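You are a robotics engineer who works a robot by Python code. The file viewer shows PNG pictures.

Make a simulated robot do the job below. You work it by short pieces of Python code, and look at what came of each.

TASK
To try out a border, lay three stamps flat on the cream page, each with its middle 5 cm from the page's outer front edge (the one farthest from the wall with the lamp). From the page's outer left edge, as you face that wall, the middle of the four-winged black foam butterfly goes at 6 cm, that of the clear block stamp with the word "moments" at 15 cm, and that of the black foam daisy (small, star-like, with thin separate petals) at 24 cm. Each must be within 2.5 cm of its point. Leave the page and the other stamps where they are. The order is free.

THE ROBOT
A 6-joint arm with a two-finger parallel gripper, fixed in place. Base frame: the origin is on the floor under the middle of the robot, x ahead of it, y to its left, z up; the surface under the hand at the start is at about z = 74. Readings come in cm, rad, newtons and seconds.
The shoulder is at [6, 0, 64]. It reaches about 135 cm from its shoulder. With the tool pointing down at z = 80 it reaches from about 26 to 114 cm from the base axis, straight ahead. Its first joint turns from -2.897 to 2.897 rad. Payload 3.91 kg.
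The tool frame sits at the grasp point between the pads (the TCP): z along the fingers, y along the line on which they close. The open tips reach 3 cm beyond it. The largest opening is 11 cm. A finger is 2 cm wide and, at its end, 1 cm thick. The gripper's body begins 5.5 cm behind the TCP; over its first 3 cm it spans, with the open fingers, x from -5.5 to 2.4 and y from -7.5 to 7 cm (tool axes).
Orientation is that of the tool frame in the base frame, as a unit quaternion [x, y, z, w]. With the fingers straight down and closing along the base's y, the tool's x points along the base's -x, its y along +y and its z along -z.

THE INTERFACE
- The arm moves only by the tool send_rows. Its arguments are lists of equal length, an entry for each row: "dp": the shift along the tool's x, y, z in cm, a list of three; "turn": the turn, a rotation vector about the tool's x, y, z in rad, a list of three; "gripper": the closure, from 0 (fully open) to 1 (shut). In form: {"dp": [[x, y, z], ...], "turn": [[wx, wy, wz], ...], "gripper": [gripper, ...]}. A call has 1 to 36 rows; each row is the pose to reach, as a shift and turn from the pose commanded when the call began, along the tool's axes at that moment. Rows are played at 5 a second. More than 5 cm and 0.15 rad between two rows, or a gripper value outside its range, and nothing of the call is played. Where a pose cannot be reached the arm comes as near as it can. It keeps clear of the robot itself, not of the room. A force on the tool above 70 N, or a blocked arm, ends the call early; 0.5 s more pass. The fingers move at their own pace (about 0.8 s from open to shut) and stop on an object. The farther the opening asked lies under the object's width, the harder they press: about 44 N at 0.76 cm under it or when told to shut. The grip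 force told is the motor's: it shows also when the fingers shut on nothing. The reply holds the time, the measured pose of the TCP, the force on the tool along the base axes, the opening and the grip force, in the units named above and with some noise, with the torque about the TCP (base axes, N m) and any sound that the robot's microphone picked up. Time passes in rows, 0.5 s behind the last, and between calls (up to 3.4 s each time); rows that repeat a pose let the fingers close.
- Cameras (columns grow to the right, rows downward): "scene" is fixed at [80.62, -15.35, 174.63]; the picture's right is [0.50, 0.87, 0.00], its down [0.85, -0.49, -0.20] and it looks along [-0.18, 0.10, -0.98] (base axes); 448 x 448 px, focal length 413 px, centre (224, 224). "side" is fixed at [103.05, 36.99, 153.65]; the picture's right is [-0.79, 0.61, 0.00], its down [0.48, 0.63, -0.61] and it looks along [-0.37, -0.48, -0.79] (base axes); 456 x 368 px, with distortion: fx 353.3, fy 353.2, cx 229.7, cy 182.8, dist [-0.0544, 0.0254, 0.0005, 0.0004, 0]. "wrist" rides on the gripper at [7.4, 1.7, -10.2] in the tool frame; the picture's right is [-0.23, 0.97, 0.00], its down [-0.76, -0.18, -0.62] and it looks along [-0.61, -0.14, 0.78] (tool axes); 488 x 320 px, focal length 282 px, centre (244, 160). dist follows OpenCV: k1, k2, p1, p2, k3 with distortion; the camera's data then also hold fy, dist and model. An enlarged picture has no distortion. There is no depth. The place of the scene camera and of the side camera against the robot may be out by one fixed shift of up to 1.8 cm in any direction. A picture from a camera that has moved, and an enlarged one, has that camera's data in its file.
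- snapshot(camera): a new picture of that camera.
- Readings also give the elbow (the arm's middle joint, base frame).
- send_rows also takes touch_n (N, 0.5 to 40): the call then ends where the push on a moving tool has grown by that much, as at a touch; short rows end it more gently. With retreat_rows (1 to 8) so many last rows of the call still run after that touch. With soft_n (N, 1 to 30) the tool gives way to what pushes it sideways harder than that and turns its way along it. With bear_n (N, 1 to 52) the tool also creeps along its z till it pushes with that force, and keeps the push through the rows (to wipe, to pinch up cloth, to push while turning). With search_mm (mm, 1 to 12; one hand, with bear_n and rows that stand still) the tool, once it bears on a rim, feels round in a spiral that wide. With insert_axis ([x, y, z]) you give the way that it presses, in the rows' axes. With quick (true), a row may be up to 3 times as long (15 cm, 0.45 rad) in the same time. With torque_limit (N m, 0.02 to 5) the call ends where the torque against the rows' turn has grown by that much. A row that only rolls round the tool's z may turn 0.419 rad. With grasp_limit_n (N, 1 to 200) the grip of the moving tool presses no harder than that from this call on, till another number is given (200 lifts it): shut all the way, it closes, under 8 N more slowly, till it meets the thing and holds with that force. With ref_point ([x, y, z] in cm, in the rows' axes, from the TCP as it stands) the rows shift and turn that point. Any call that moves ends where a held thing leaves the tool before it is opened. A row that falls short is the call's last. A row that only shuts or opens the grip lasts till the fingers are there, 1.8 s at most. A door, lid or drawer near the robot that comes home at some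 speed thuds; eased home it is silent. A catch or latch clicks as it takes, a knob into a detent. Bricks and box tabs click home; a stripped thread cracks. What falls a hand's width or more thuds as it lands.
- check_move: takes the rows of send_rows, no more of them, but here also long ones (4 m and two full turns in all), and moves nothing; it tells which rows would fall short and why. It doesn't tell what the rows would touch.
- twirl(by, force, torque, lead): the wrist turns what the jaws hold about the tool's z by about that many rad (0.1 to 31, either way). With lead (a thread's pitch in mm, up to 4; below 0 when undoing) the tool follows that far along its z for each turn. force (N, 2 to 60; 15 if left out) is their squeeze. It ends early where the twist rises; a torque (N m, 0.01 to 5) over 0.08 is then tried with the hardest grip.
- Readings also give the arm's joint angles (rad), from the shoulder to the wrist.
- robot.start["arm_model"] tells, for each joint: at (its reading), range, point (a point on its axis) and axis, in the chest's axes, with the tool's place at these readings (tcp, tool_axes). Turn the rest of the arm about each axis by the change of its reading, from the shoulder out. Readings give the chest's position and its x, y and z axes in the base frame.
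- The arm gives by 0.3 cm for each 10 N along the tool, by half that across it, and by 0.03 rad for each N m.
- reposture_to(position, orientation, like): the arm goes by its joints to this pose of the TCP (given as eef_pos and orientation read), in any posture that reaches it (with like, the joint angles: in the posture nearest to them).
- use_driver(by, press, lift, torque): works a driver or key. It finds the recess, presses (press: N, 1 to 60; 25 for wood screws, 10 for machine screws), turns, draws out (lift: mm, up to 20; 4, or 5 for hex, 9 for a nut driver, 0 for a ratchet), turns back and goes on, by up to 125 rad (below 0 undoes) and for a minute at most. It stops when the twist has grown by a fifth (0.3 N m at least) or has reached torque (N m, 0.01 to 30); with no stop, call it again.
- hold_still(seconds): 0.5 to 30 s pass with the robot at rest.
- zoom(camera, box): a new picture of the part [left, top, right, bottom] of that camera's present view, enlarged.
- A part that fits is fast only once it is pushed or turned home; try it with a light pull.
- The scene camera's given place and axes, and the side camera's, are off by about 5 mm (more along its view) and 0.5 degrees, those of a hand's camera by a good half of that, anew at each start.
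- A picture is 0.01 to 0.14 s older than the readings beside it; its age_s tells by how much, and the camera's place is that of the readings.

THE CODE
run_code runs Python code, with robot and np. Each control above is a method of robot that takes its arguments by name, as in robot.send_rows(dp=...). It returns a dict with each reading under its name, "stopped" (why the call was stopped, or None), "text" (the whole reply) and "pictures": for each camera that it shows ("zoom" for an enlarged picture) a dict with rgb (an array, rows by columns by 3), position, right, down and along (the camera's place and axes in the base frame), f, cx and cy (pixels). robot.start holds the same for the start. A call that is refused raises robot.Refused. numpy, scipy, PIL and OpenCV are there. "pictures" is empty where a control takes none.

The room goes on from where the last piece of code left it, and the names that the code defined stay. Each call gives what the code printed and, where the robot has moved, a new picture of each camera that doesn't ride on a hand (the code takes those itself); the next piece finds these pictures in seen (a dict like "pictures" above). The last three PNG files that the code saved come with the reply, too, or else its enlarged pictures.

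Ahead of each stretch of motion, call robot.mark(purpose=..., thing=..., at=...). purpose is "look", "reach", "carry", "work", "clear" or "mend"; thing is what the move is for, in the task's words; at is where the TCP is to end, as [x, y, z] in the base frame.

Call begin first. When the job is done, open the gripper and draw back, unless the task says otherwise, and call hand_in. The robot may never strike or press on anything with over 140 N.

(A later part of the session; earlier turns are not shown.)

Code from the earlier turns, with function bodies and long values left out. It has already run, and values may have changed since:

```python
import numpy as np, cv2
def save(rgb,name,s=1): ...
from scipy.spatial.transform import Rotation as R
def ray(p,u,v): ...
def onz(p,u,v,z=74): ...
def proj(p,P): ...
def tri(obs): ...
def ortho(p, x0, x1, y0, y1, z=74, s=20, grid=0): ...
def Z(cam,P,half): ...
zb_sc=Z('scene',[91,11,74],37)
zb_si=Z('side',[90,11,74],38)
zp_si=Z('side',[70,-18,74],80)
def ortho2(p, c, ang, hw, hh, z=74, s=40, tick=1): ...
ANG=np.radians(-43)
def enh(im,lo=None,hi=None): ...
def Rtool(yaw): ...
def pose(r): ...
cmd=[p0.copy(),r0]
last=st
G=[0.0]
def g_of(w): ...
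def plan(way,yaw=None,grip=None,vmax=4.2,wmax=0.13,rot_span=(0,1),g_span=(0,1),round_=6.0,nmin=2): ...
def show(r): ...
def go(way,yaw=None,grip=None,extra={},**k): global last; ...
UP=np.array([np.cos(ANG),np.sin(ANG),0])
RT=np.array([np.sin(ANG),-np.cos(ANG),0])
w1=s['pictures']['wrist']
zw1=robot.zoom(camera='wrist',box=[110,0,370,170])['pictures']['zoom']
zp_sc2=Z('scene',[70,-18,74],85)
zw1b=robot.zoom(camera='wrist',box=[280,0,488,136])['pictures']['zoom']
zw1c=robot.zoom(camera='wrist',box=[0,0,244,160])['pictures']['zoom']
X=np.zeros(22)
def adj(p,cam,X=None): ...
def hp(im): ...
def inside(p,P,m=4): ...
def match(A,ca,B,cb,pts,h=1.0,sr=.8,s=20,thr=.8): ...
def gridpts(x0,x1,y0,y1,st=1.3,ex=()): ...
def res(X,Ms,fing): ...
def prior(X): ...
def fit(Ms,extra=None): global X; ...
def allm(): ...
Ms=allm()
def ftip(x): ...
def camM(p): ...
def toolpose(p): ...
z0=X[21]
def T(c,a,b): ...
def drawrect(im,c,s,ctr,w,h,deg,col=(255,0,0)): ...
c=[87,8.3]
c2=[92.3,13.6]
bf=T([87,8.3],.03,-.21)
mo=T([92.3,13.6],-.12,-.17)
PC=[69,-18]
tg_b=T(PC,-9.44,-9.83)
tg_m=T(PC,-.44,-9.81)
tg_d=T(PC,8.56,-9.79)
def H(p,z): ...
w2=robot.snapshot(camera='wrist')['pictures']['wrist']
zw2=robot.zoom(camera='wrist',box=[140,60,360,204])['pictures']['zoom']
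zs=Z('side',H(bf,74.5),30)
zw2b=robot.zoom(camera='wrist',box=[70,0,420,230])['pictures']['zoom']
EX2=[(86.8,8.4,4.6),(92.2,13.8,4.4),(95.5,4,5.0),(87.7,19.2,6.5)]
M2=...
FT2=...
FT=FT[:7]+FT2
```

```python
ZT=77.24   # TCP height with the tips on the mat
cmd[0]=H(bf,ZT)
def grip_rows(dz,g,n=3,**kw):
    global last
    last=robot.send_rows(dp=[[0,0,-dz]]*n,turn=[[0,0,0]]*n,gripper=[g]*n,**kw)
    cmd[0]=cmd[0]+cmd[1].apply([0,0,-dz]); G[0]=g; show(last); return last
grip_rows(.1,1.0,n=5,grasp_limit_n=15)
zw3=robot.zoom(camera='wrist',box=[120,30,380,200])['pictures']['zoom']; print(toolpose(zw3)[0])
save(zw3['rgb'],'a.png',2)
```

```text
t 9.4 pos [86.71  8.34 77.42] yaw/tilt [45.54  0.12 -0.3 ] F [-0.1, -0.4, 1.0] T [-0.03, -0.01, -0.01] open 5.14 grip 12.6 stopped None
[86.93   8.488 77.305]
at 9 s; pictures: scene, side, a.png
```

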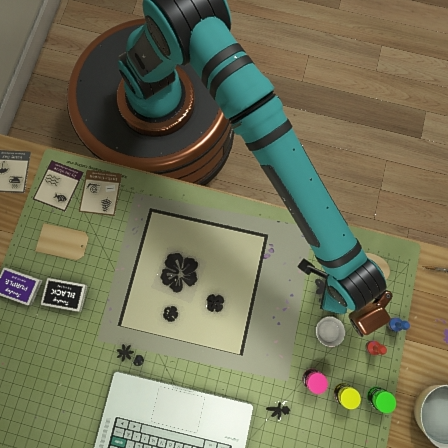

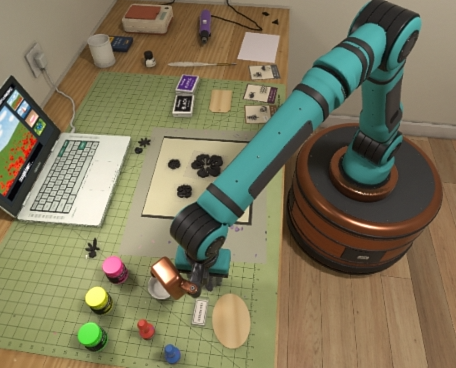

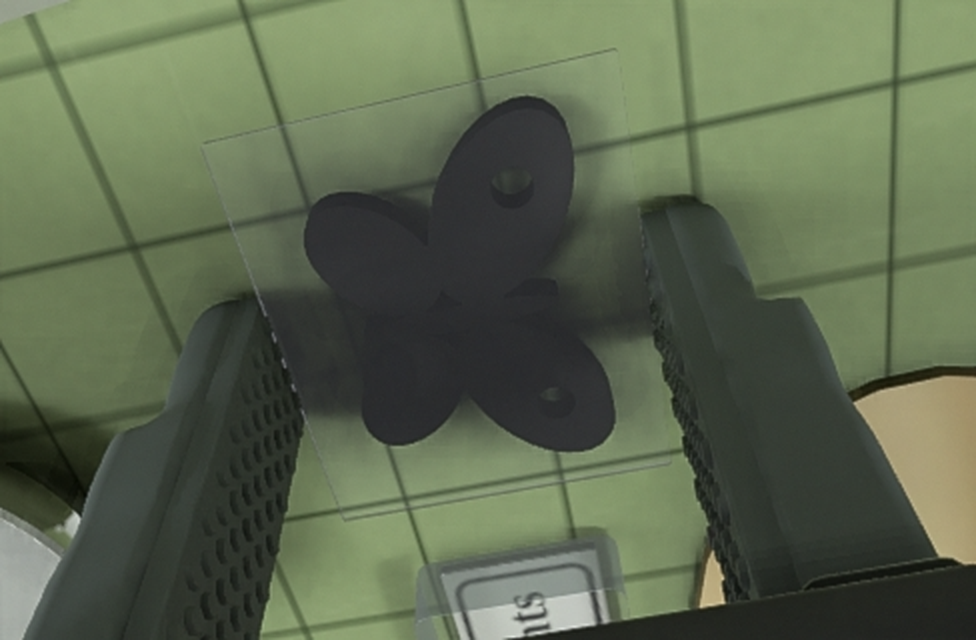

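```python
YP=np.radians(47.2)
robot.mark(purpose='carry',thing='four-winged black foam butterfly',at=H(tg_b,ZT+.2).tolist())
go([H(bf,ZT+5.5),H(tg_b,ZT+5.5),H(tg_b,ZT+1.0)],yaw=YP,vmax=3.2,round_=5)
zw4=robot.zoom(camera='wrist',box=[70,0,420,230])['pictures']['zoom']; print(toolpose(zw4)[0],cmd[0])
save(zw4['rgb'],'a.png',2)
save(ortho2(adj(zw4,'wrist'),tg_b,ANG,9,9,X[21]+.15,s=45),'b.png')
```

```text
t 12.7 pos [68.18 -4.48 78.26] yaw/tilt [47.13  0.12 -0.3 ] F [-0.3, 0.1, 0.2] T [0.01, 0.01, 0.0] open 5.13 grip 13.1 stopped None
[68.247 -4.409 78.182] [68.249 -4.392 78.24 ]
at 13 s; pictures: scene, side, a.png, b.png
```

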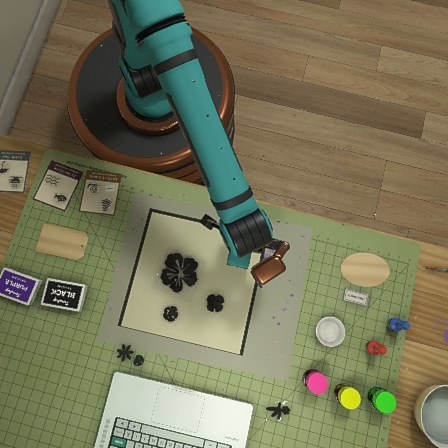

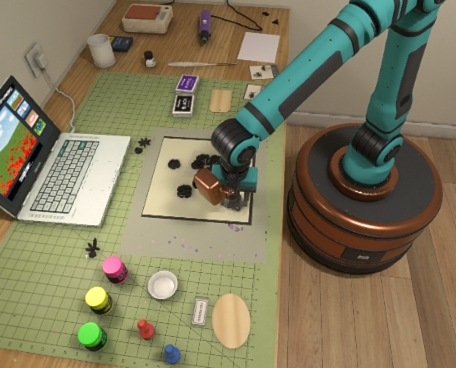

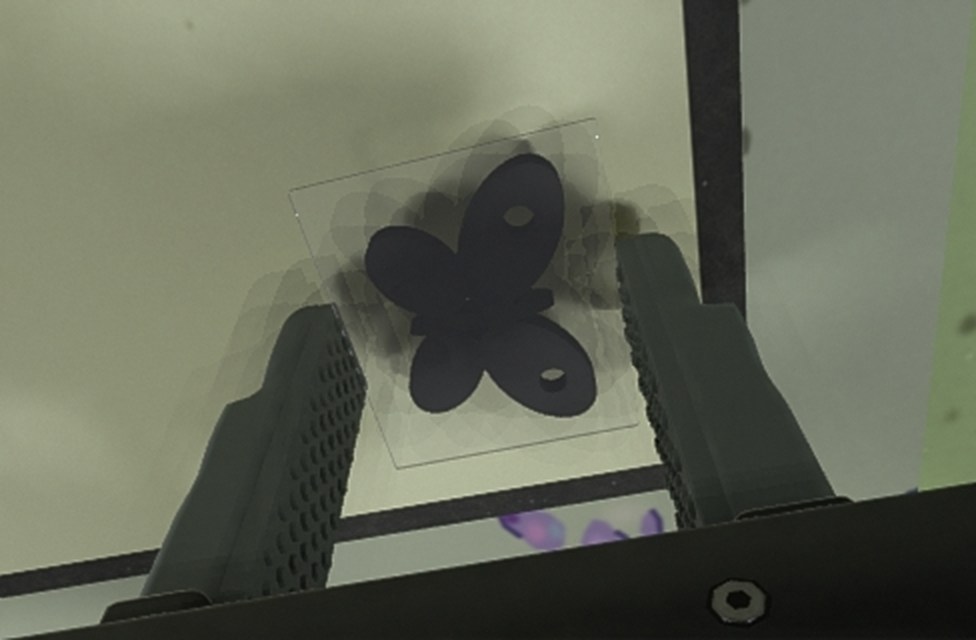

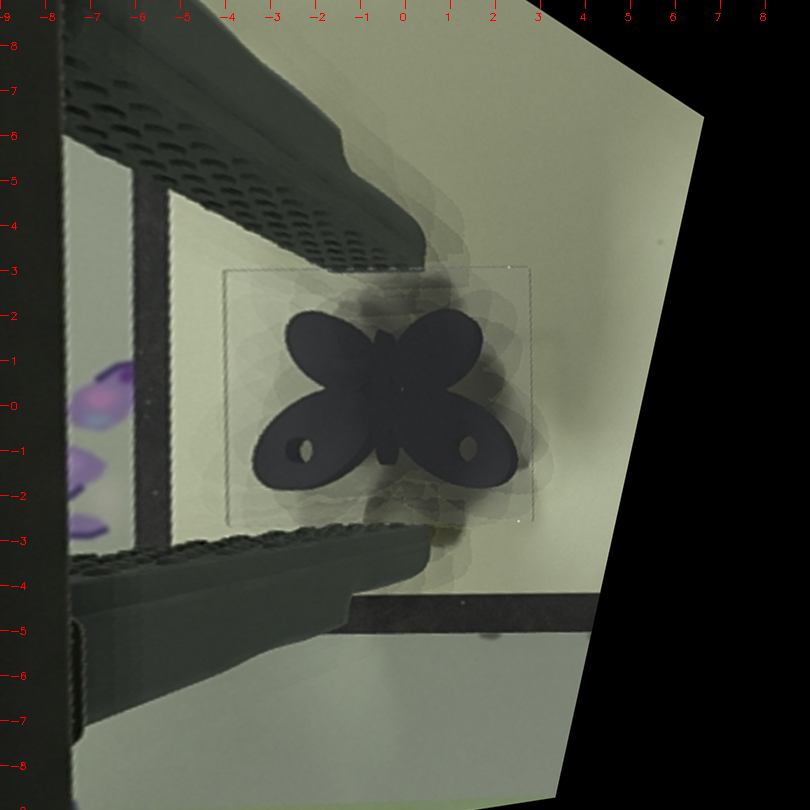

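```python
go([H(tg_b,ZT+.08)],vmax=.22,extra=dict(touch_n=2.5))
w=robot.zoom(camera='wrist',box=[120,30,380,200])['pictures']['zoom']; print(toolpose(w)[0],cmd[0]); save(w['rgb'],'a.png',2)
```

```text
time: 14.8
eef_pos: [68.12, -4.56, 77.36]
orientation: [-0.4, 0.917, -0.002, 0.0]
wrist_force: [-0.1, -1.0, 0.5]
ft_torque: [0.0, 0.0, 0.0]
opening: 5.13
grasp_force: 12.9
joint angles: [0.072, 0.134, 0.0, 1.97, -0.007, 1.033, -0.892]
elbow: [18.37, -0.9, 121.85]
joints allow a turn about the tool's z of: [3.84, -2.094]
chest position: [6.19, -0.09, 63.89]
chest axes: [[1.0, 0.0, -0.0035], [0.0, 1.0, 0.0002], [0.0035, -0.0002, 1.0]]
stopped in row 7: the force on the tool changed by as much as was asked; the commanded pose now lies on the row's line, as far along as the tool got
t 14.8 pos [68.12 -4.56 77.36] yaw/tilt [47.13 -0.09 -0.21] F [-0.1, -1.0, 0.5] T [0.0, 0.0, 0.0] open 5.13 grip 12.9 stopped stopped in row 7: the force on the tool changed by as much as was asked; the commanded pose now lies on the row's line, as far along as the tool got
[68.237 -4.286 77.445] [68.12 -4.56 77.36]
at 15 s; pictures: scene, side, a.png
```

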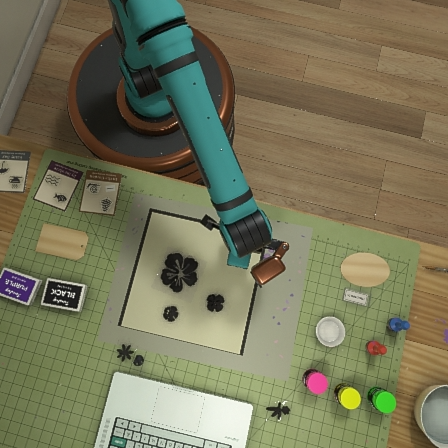

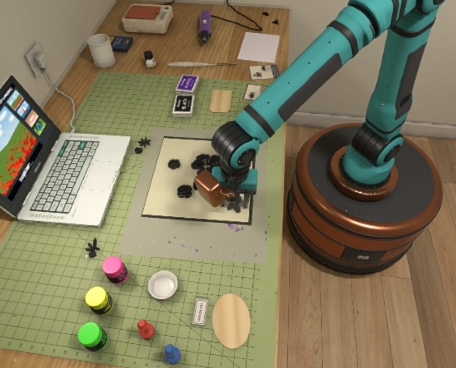

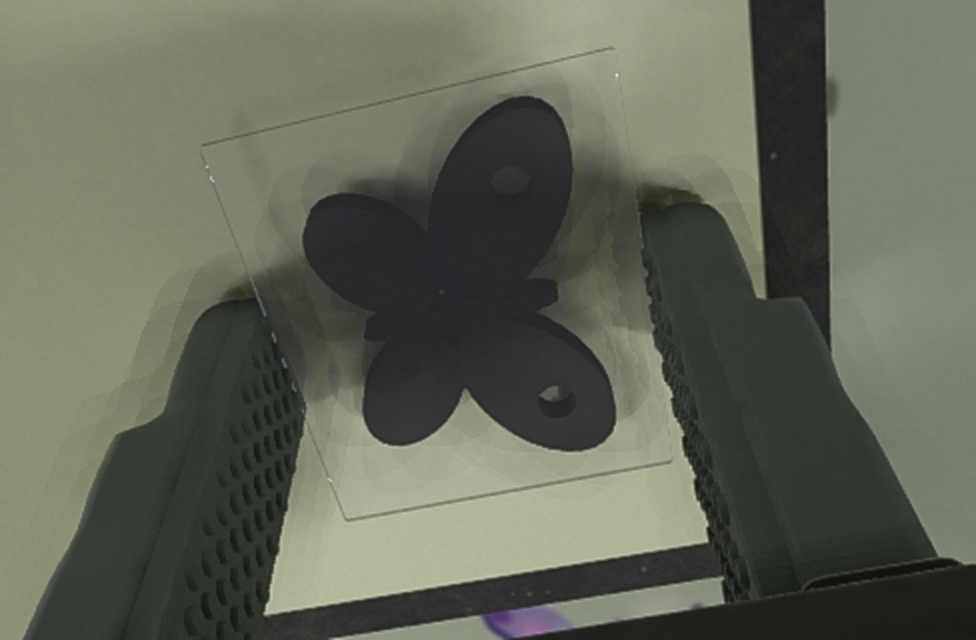

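```python
cmd[0]=H(tg_b,77.42)
robot.mark(purpose='clear',thing='four-winged black foam butterfly',at=H(tg_b,77.47).tolist())
grip_rows(.05,g_of(6.3),n=2)
mo=T([92.3,13.6],-.12,-.17)
robot.mark(purpose='reach',thing='clear block stamp "moments"',at=H(mo,ZT+.55).tolist())
go([H(tg_b,ZT+7),H(mo,ZT+7),H(mo,ZT+2.3)],yaw=np.radians(45.4),grip=g_of(4.7),g_span=(.35,.8),rot_span=(.25,.9),vmax=4.0,round_=5)
zw5=robot.zoom(camera='wrist',box=[100,20,400,217])['pictures']['zoom']; print(toolpose(zw5)[0],cmd[0])
save(zw5['rgb'],'a.png',2)
save(drawrect(ortho2(adj(zw5,'wrist'),mo,ANG,6,6,ZT-3.2+1.5,s=60),mo,60,mo,6.3,3.4,-1.6),'b.png')
zs=Z('scene',H(tg_b,74)+[1.2,-.6,0],35); save(ortho2(adj(zs,'scene'),tg_b,ANG,7,7,X[21]+.4,s=45),'c.png')
```

```text
t 15.6 pos [68.11 -4.54 77.66] yaw/tilt [47.13  0.12 -0.3 ] F [-0.3, 0.8, -0.6] T [0.0, -0.01, 0.04] open 6.33 grip 0.0 stopped None
t 19.0 pos [92.26 13.69 79.81] yaw/tilt [45.39  0.11 -0.04] F [0.6, -0.2, 0.2] T [0.01, 0.0, -0.01] open 4.7 grip 0.1 stopped None
[92.41  13.866 79.529] [92.258 13.804 79.54 ]
at 19 s; pictures: scene, side, a.png, b.png, c.png
```

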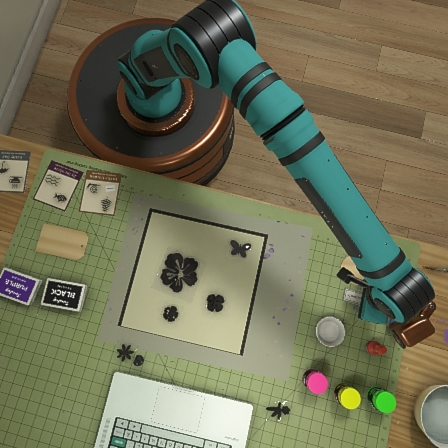

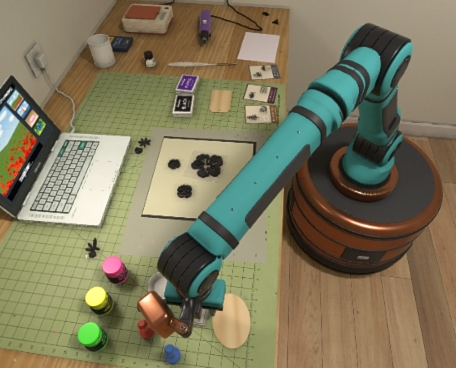

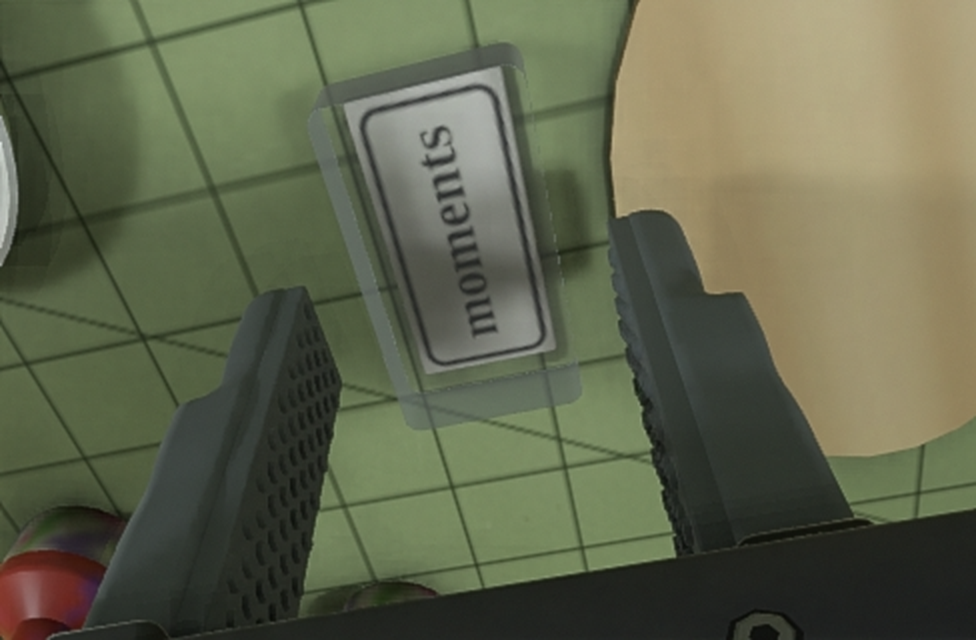

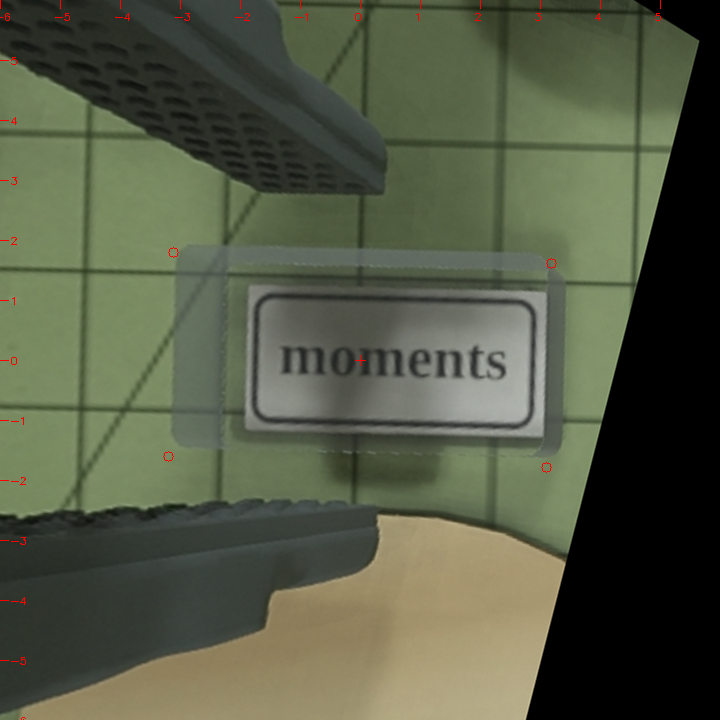

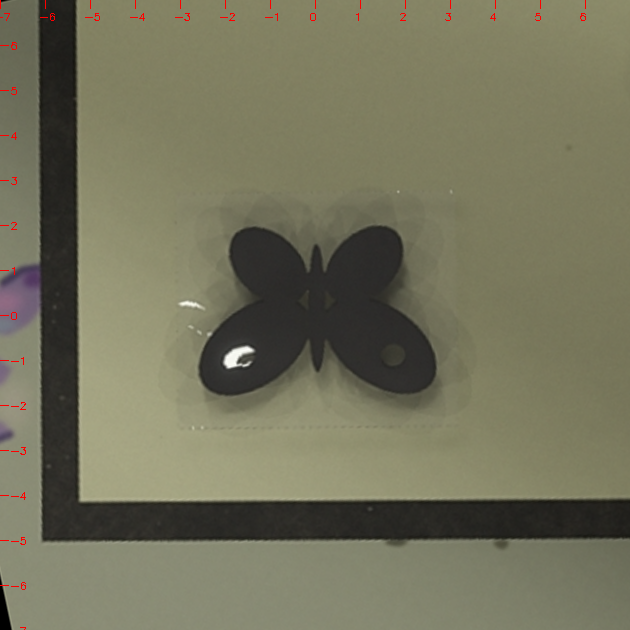

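```python
mo=mo+UP*.1
go([H(mo,ZT+.55)],vmax=.5,extra=dict(touch_n=3))
if not last['stopped']:
    grip_rows(0,1.0,n=5,grasp_limit_n=15)
zw6=robot.zoom(camera='wrist',box=[120,30,380,200])['pictures']['zoom']; print(toolpose(zw6)[0],cmd[0])
save(zw6['rgb'],'a.png',2)
```

```text
t 20.7 pos [92.28 13.55 77.8 ] yaw/tilt [45.39  0.11 -0.04] F [0.7, -0.2, -0.5] T [0.0, 0.01, 0.0] open 4.7 grip 0.0 stopped None
t 22.8 pos [92.24 13.61 77.82] yaw/tilt [45.18 -0.19 -0.17] F [0.5, 0.2, 0.0] T [0.02, 0.0, 0.02] open 3.35 grip 13.3 stopped None
[92.29  13.825 77.746] [92.331 13.736 77.79 ]
at 23 s; pictures: scene, side, a.png
```

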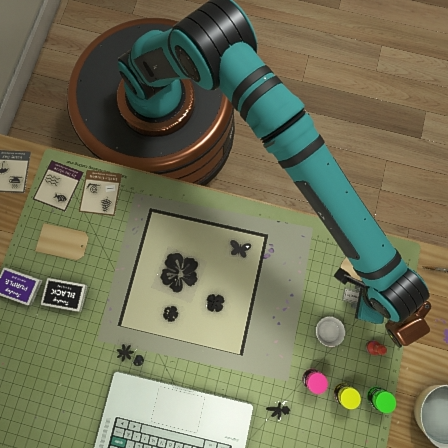

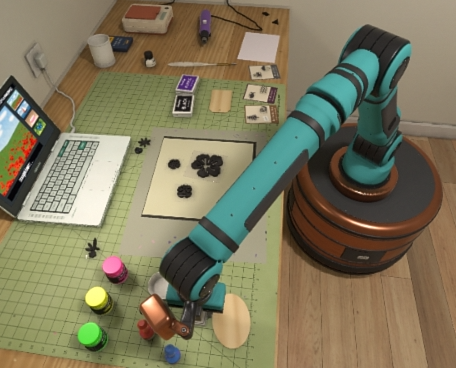

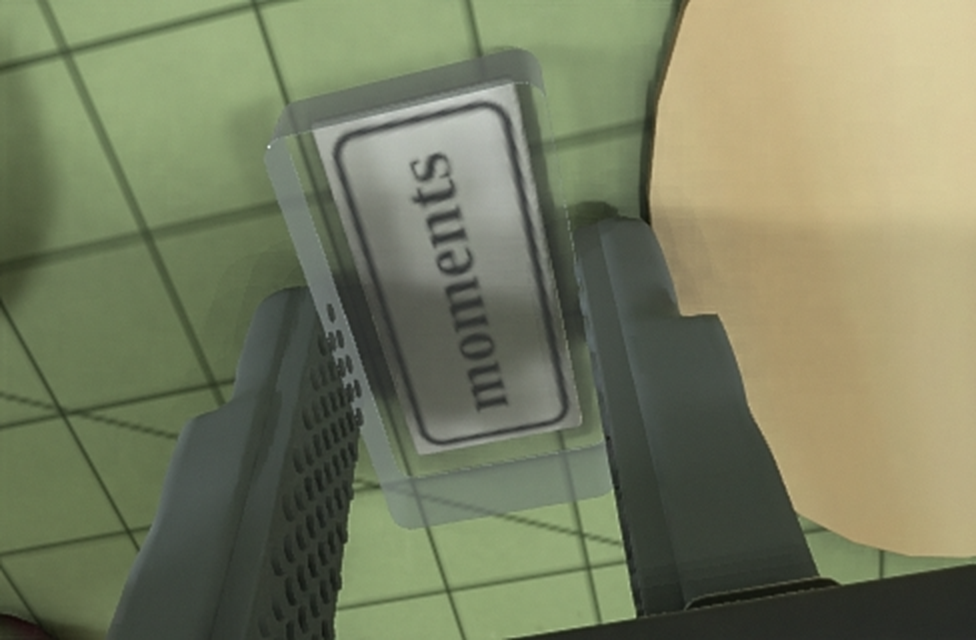

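```python
robot.mark(purpose='carry',thing='clear block stamp "moments"',at=H(tg_m,ZT+.67).tolist())
go([H(mo,ZT+7),H(tg_m,ZT+7),H(tg_m,ZT+1.4)],yaw=YP,rot_span=(.2,.9),vmax=3.6,round_=5)
if not last['stopped'] and 3.1<last['opening']<3.6:
    go([H(tg_m,ZT+.5)],vmax=.22,extra=dict(touch_n=2.5))
zw7=robot.zoom(camera='wrist',box=[70,0,420,230])['pictures']['zoom']; print(toolpose(zw7)[0],cmd[0])
save(zw7['rgb'],'a.png',2)
save(ortho2(adj(zw7,'wrist'),tg_m,ANG,9,9,X[21]+.2,s=45),'b.png')
```

```text
t 27.6 pos [ 62.   -11.2   78.73] yaw/tilt [47.18 -0.26 -0.01] F [0.0, -0.2, -1.1] T [0.04, 0.01, -0.01] open 3.35 grip 13.2 stopped None
time: 29.7
eef_pos: [61.91, -11.09, 77.98]
orientation: [-0.4, 0.916, -0.001, 0.001]
wrist_force: [0.4, -0.5, 0.3]
ft_torque: [-0.04, 0.02, 0.02]
opening: 3.35
grasp_force: 12.6
joint angles: [0.195, 0.047, 0.0, 2.066, 0.0, 1.021, -1.021]
elbow: [13.52, -1.54, 123.22]
joints allow a turn about the tool's z of: [4.014, -1.92]
chest position: [6.26, 0.01, 63.9]
chest axes: [[1.0, 0.0, -0.003], [0.0, 1.0, 0.0004], [0.003, -0.0004, 1.0]]
stopped in row 6: the force on the tool changed by as much as was asked; the commanded pose now lies on the row's line, as far along as the tool got
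t 29.7 pos [ 61.91 -11.09  77.98] yaw/tilt [47.18 -0.15 -0.06] F [0.4, -0.5, 0.3] T [-0.04, 0.02, 0.02] open 3.35 grip 12.6 stopped stopped in row 6: the force on the tool changed by as much as was asked; the commanded pose now lies on the row's line, as far along as the tool got
[ 62.14  -10.896  77.897] [ 61.91 -11.09  77.98]
at 30 s; pictures: scene, side, a.png, b.png
```

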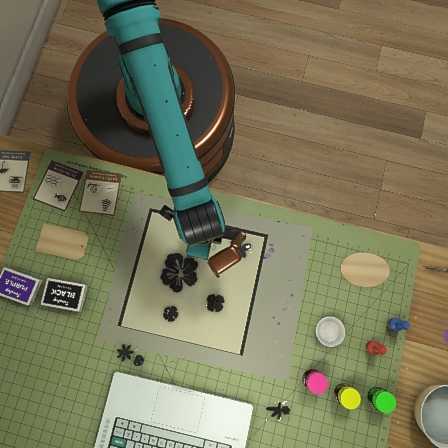

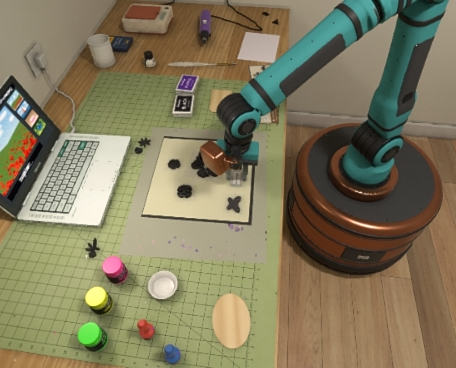

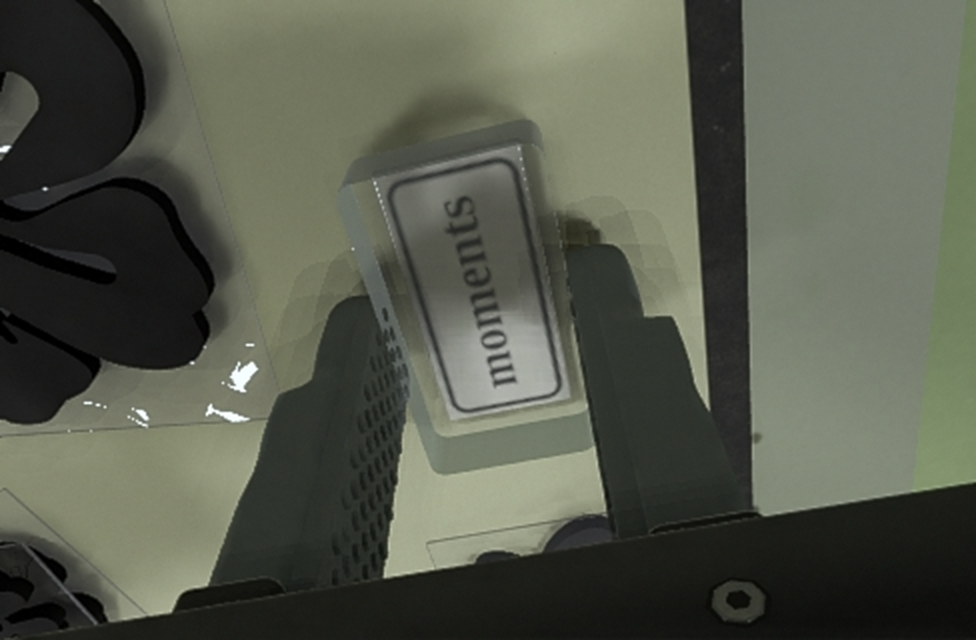

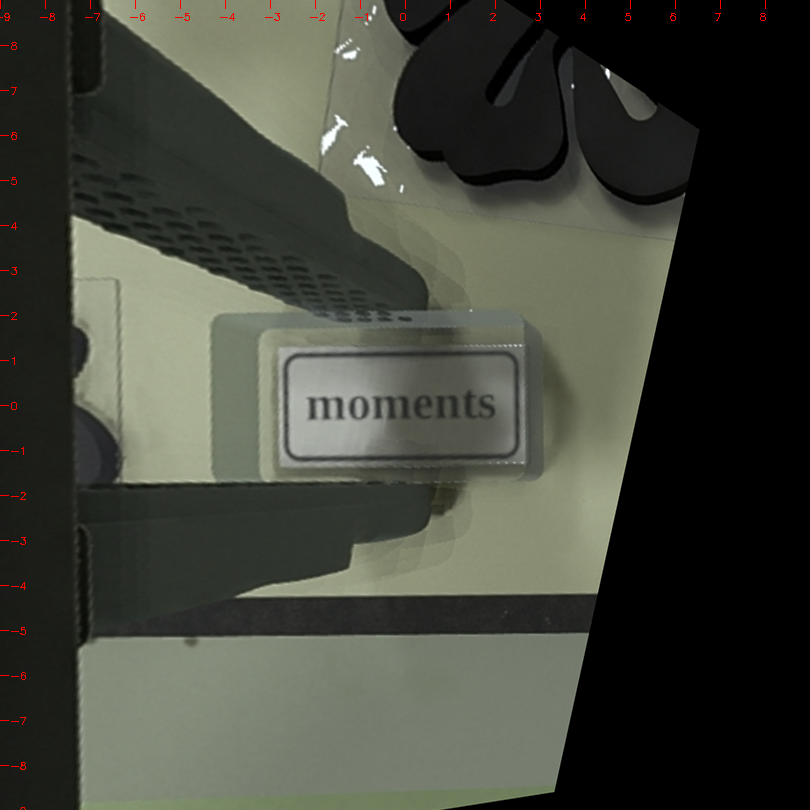

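```python
z0=X[21]
cd=[76.2,-39.7]
zd_sc2=Z('scene',[78,-40.2,74],22); zd_si2=Z('side',[77,-40.5,74],17)
ims=[]
for p,k in((zd_sc2,'scene'),(zd_si2,'side')):
    ims.append(enh(ortho2(adj(p,k),cd,ANG,5,5.5,z0+.57,s=70),30,170))
save(np.hstack(ims),'a.png')
ims=[]
for p,k in((zd_sc2,'scene'),(zd_si2,'side')):
    ims.append(ortho2(adj(p,k),cd,ANG,5,6.5,z0+1.7,s=60))
save(np.hstack(ims),'b.png')
save(zd_si2['rgb'],'c.png',2)
```

```text
at 30 s; pictures: a.png, b.png, c.png
```

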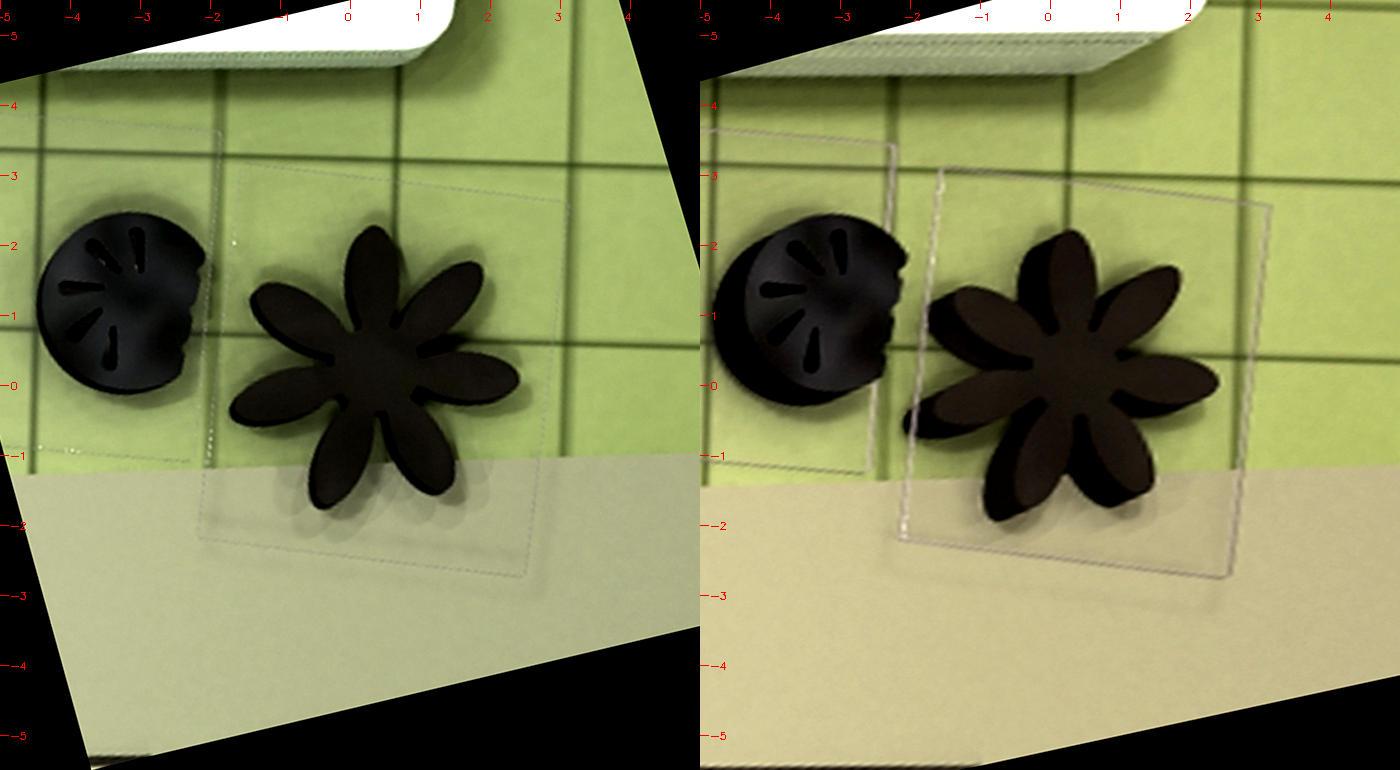

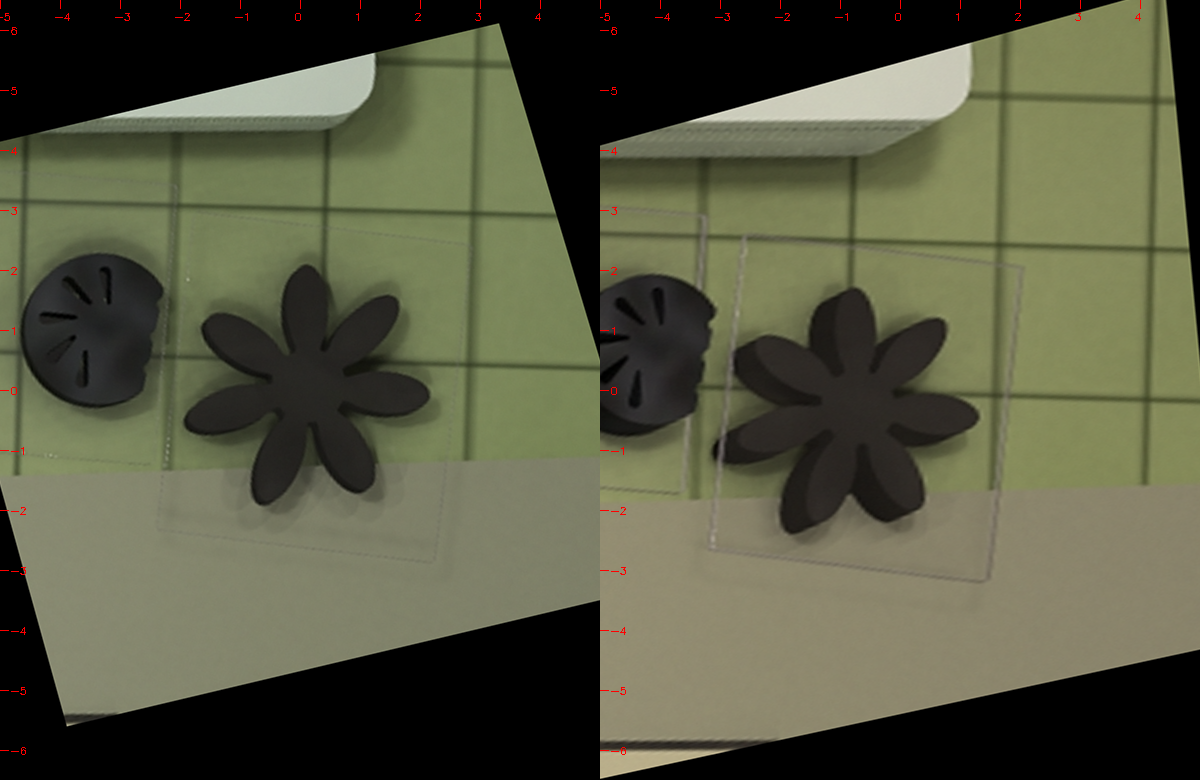

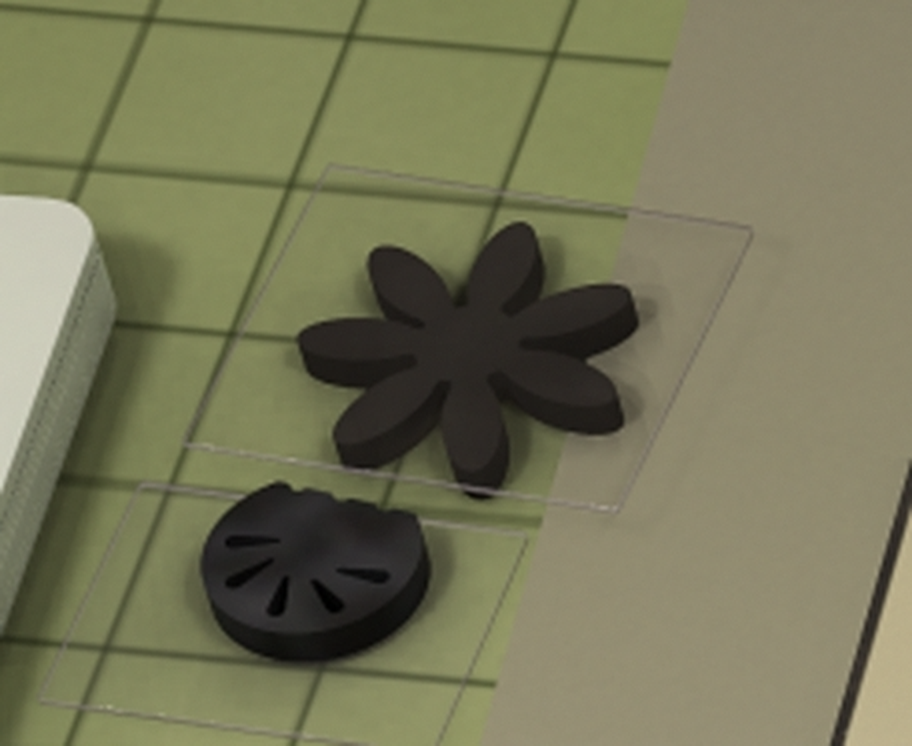

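```python
cmd[0]=H(tg_m,77.9)
robot.mark(purpose='clear',thing='clear block stamp "moments"',at=H(tg_m,77.92).tolist())
grip_rows(.02,g_of(4.6),n=2)
th=np.radians(-6.5); U2=UP*np.cos(th)-RT*np.sin(th); R2=RT*np.cos(th)+UP*np.sin(th)
da=T(cd,.49,.19); gd=da+R2*.25-U2*.06
robot.mark(purpose='reach',thing='black foam daisy',at=H(gd,ZT+.15).tolist())
go([H(tg_m,ZT+7.5),H(gd,ZT+7.5),H(gd,ZT+2.6)],yaw=np.radians(40.5),grip=g_of(6.1),g_span=(.35,.8),rot_span=(.3,.9),vmax=4.0,round_=4.5)
zw8=robot.zoom(camera='wrist',box=[100,20,400,217])['pictures']['zoom']; print(toolpose(zw8)[0],cmd[0])
save(zw8['rgb'],'a.png',2)
def overlay(p,zs,w):
    pp,rr=toolpose(p); out=[]
    for z in zs:
        im=enh(ortho2(adj(p,'wrist'),cd,ANG,5,6,z,s=70),20,180)
        drawrect(im,cd,70,da,4.71,5.36,-6.5)
        for sgn in(-1,1):
            q=np.array([pp+rr.apply([x,sgn*y,0]) for x,y in((1,w/2),(1,w/2+1),(-1,w/2+1),(-1,w/2))])-T(cd,0,0)
            cv2.polylines(im,[np.stack([350+q@RT*70,420-q@UP*70],1).astype(np.int32)],True,(0,0,255),1)
        out.append(im)
    return np.hstack(out)
save(overlay(zw8,(z0+.57,z0+1.7),last['opening']),'b.png')
```

```text
t 30.4 pos [ 61.9  -11.07  77.95] yaw/tilt [47.18  0.   -0.  ] F [-0.1, 0.3, 0.2] T [-0.02, 0.0, -0.01] open 4.58 grip 0.1 stopped None
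t 34.1 pos [ 75.65 -40.59  79.93] yaw/tilt [40.49 -0.25 -0.03] F [-0.4, -0.9, -0.3] T [-0.01, -0.01, -0.01] open 6.0 grip 0.1 stopped None
[ 75.856 -40.409  79.886] [ 75.776 -40.305  79.84 ]
at 34 s; pictures: scene, side, a.png, b.png
```

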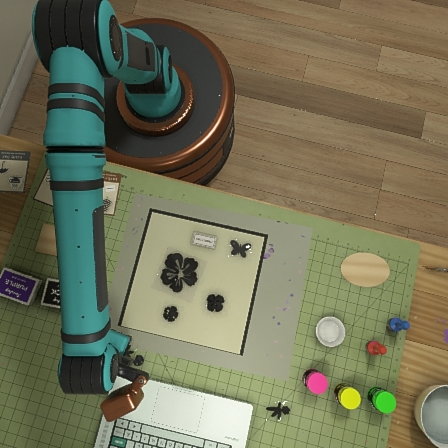

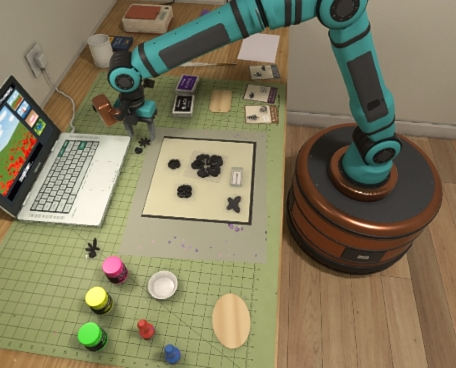

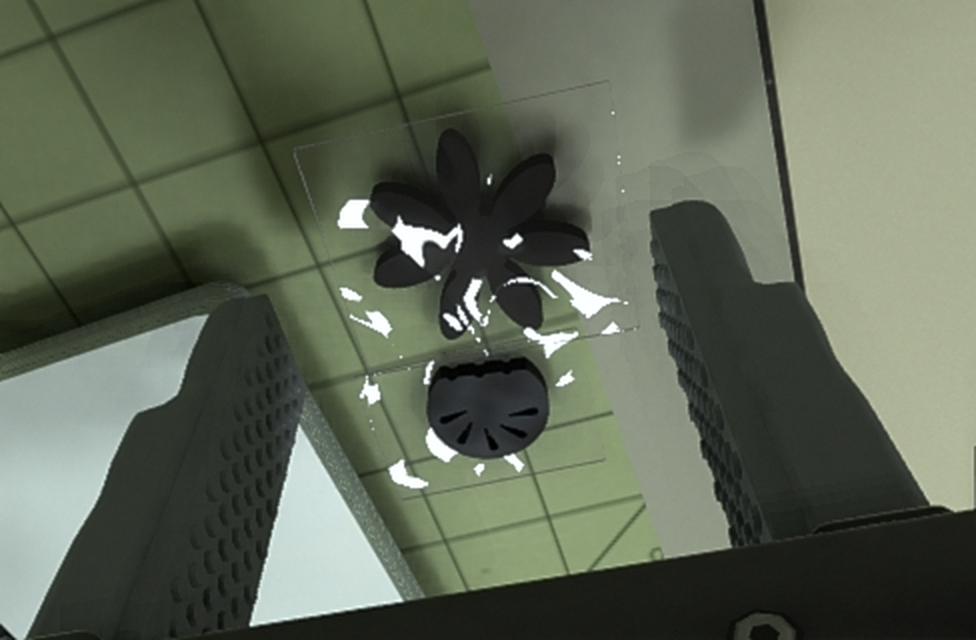

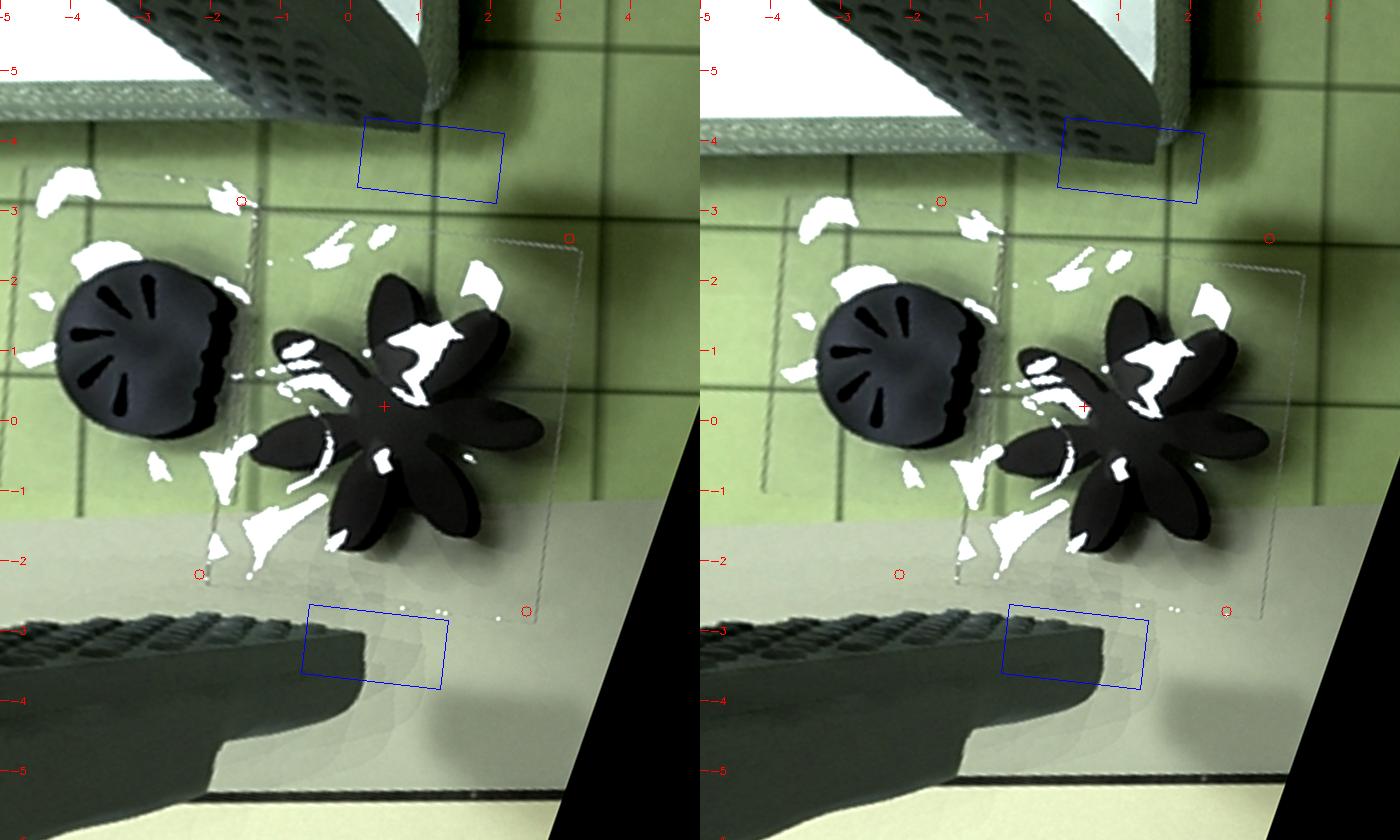

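```python
da=T(cd,.64,.06); pp,rr=toolpose(zw8)
off=H(pp,0)-da; print('now along close/side',off@U2,off@R2)
want=da+R2*.25-U2*.08
cmd[0]=pp.copy()
go([H(want,ZT+2.05),H(want,ZT+.16)],vmax=.45,round_=.3,extra=dict(touch_n=2.5))
zw9=robot.zoom(camera='wrist',box=[100,20,400,217])['pictures']['zoom']; print(toolpose(zw9)[0],cmd[0])
save(zw9['rgb'],'a.png',2)
save(overlay(zw9,(z0+.57,z0+1.7),last['opening']),'b.png')
```

```text
now along close/side 0.18381829605974528 0.09257679890588316
t 36.1 pos [ 75.39 -40.5   77.51] yaw/tilt [40.49 -0.25 -0.03] F [-0.6, -0.4, 0.3] T [-0.01, -0.04, 0.01] open 6.0 grip 0.0 stopped None
[ 75.271 -40.305  77.411] [ 75.565 -40.311  77.4  ]
at 36 s; pictures: scene, side, a.png, b.png
```

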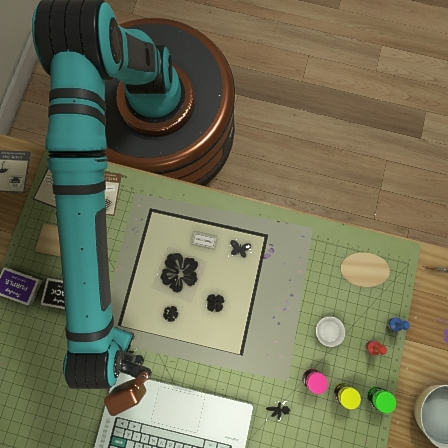

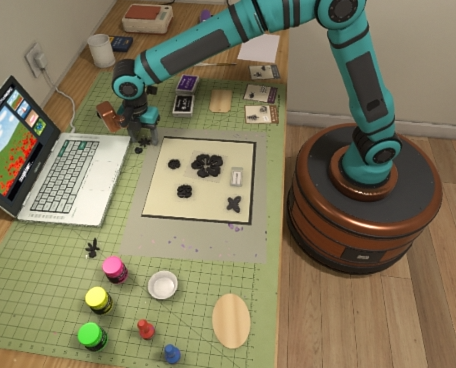

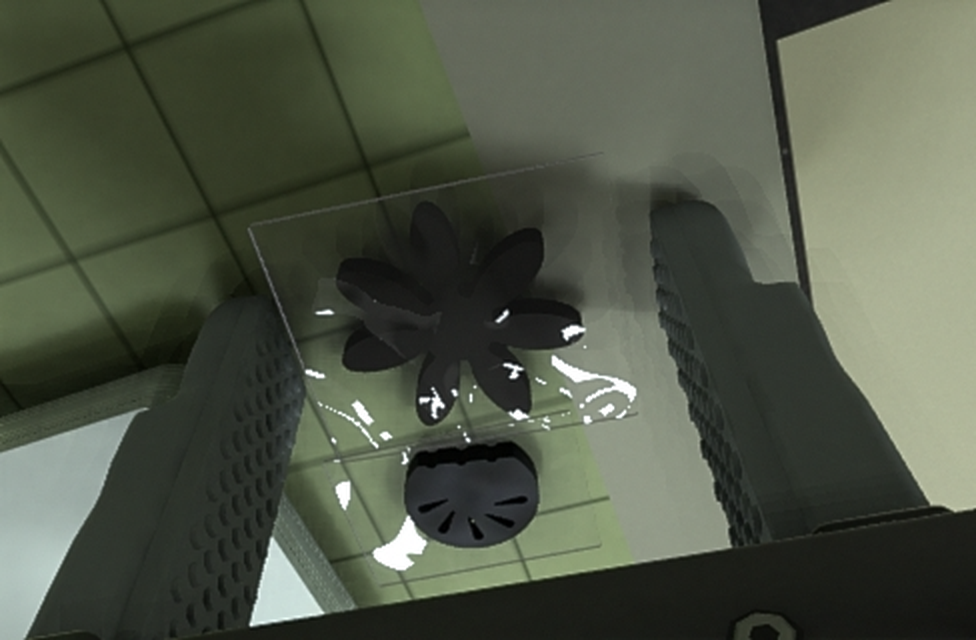

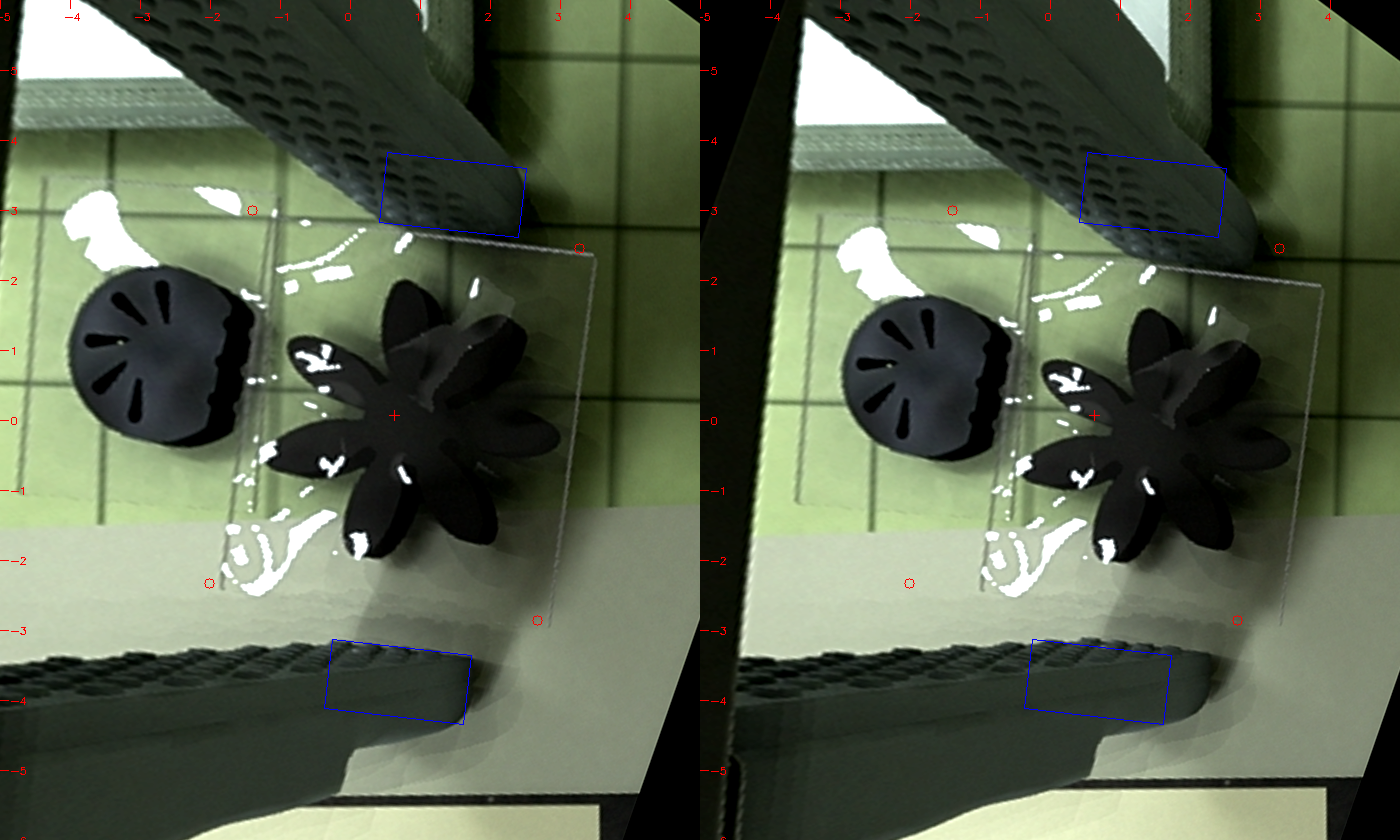

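```python
d=cmd[1].inv().apply(U2*.15+np.array([0,0,-.03]))
last=robot.send_rows(dp=[d.tolist()]*5,turn=[[0,0,0]]*5,gripper=[1.0]*5,grasp_limit_n=15); G[0]=1.0; cmd[0]=cmd[0]+cmd[1].apply(d); show(last)
zw10=robot.zoom(camera='wrist',box=[100,20,400,217])['pictures']['zoom']; print(toolpose(zw10)[0],cmd[0])
save(zw10['rgb'],'a.png',2)
rows,_,_,_=plan([H(cmd[0],ZT+6.5),H(tg_d,ZT+6.5),H(tg_d,ZT+1.1)],yaw=YP-np.pi/2,rot_span=(.2,.88),vmax=3.4,wmax=.14,round_=3.5)
print(len(rows['dp']),robot.check_move(**rows)['text'])
```

```text
t 37.3 pos [ 75.32 -40.56  77.41] yaw/tilt [40.49  0.04  0.11] F [0.2, -0.6, 1.5] T [0.01, -0.02, 0.08] open 5.33 grip 12.1 stopped None
[ 75.591 -40.232  77.349] [ 75.663 -40.425  77.37 ]
23 every row is in reach
at 37 s; pictures: scene, side, a.png
```

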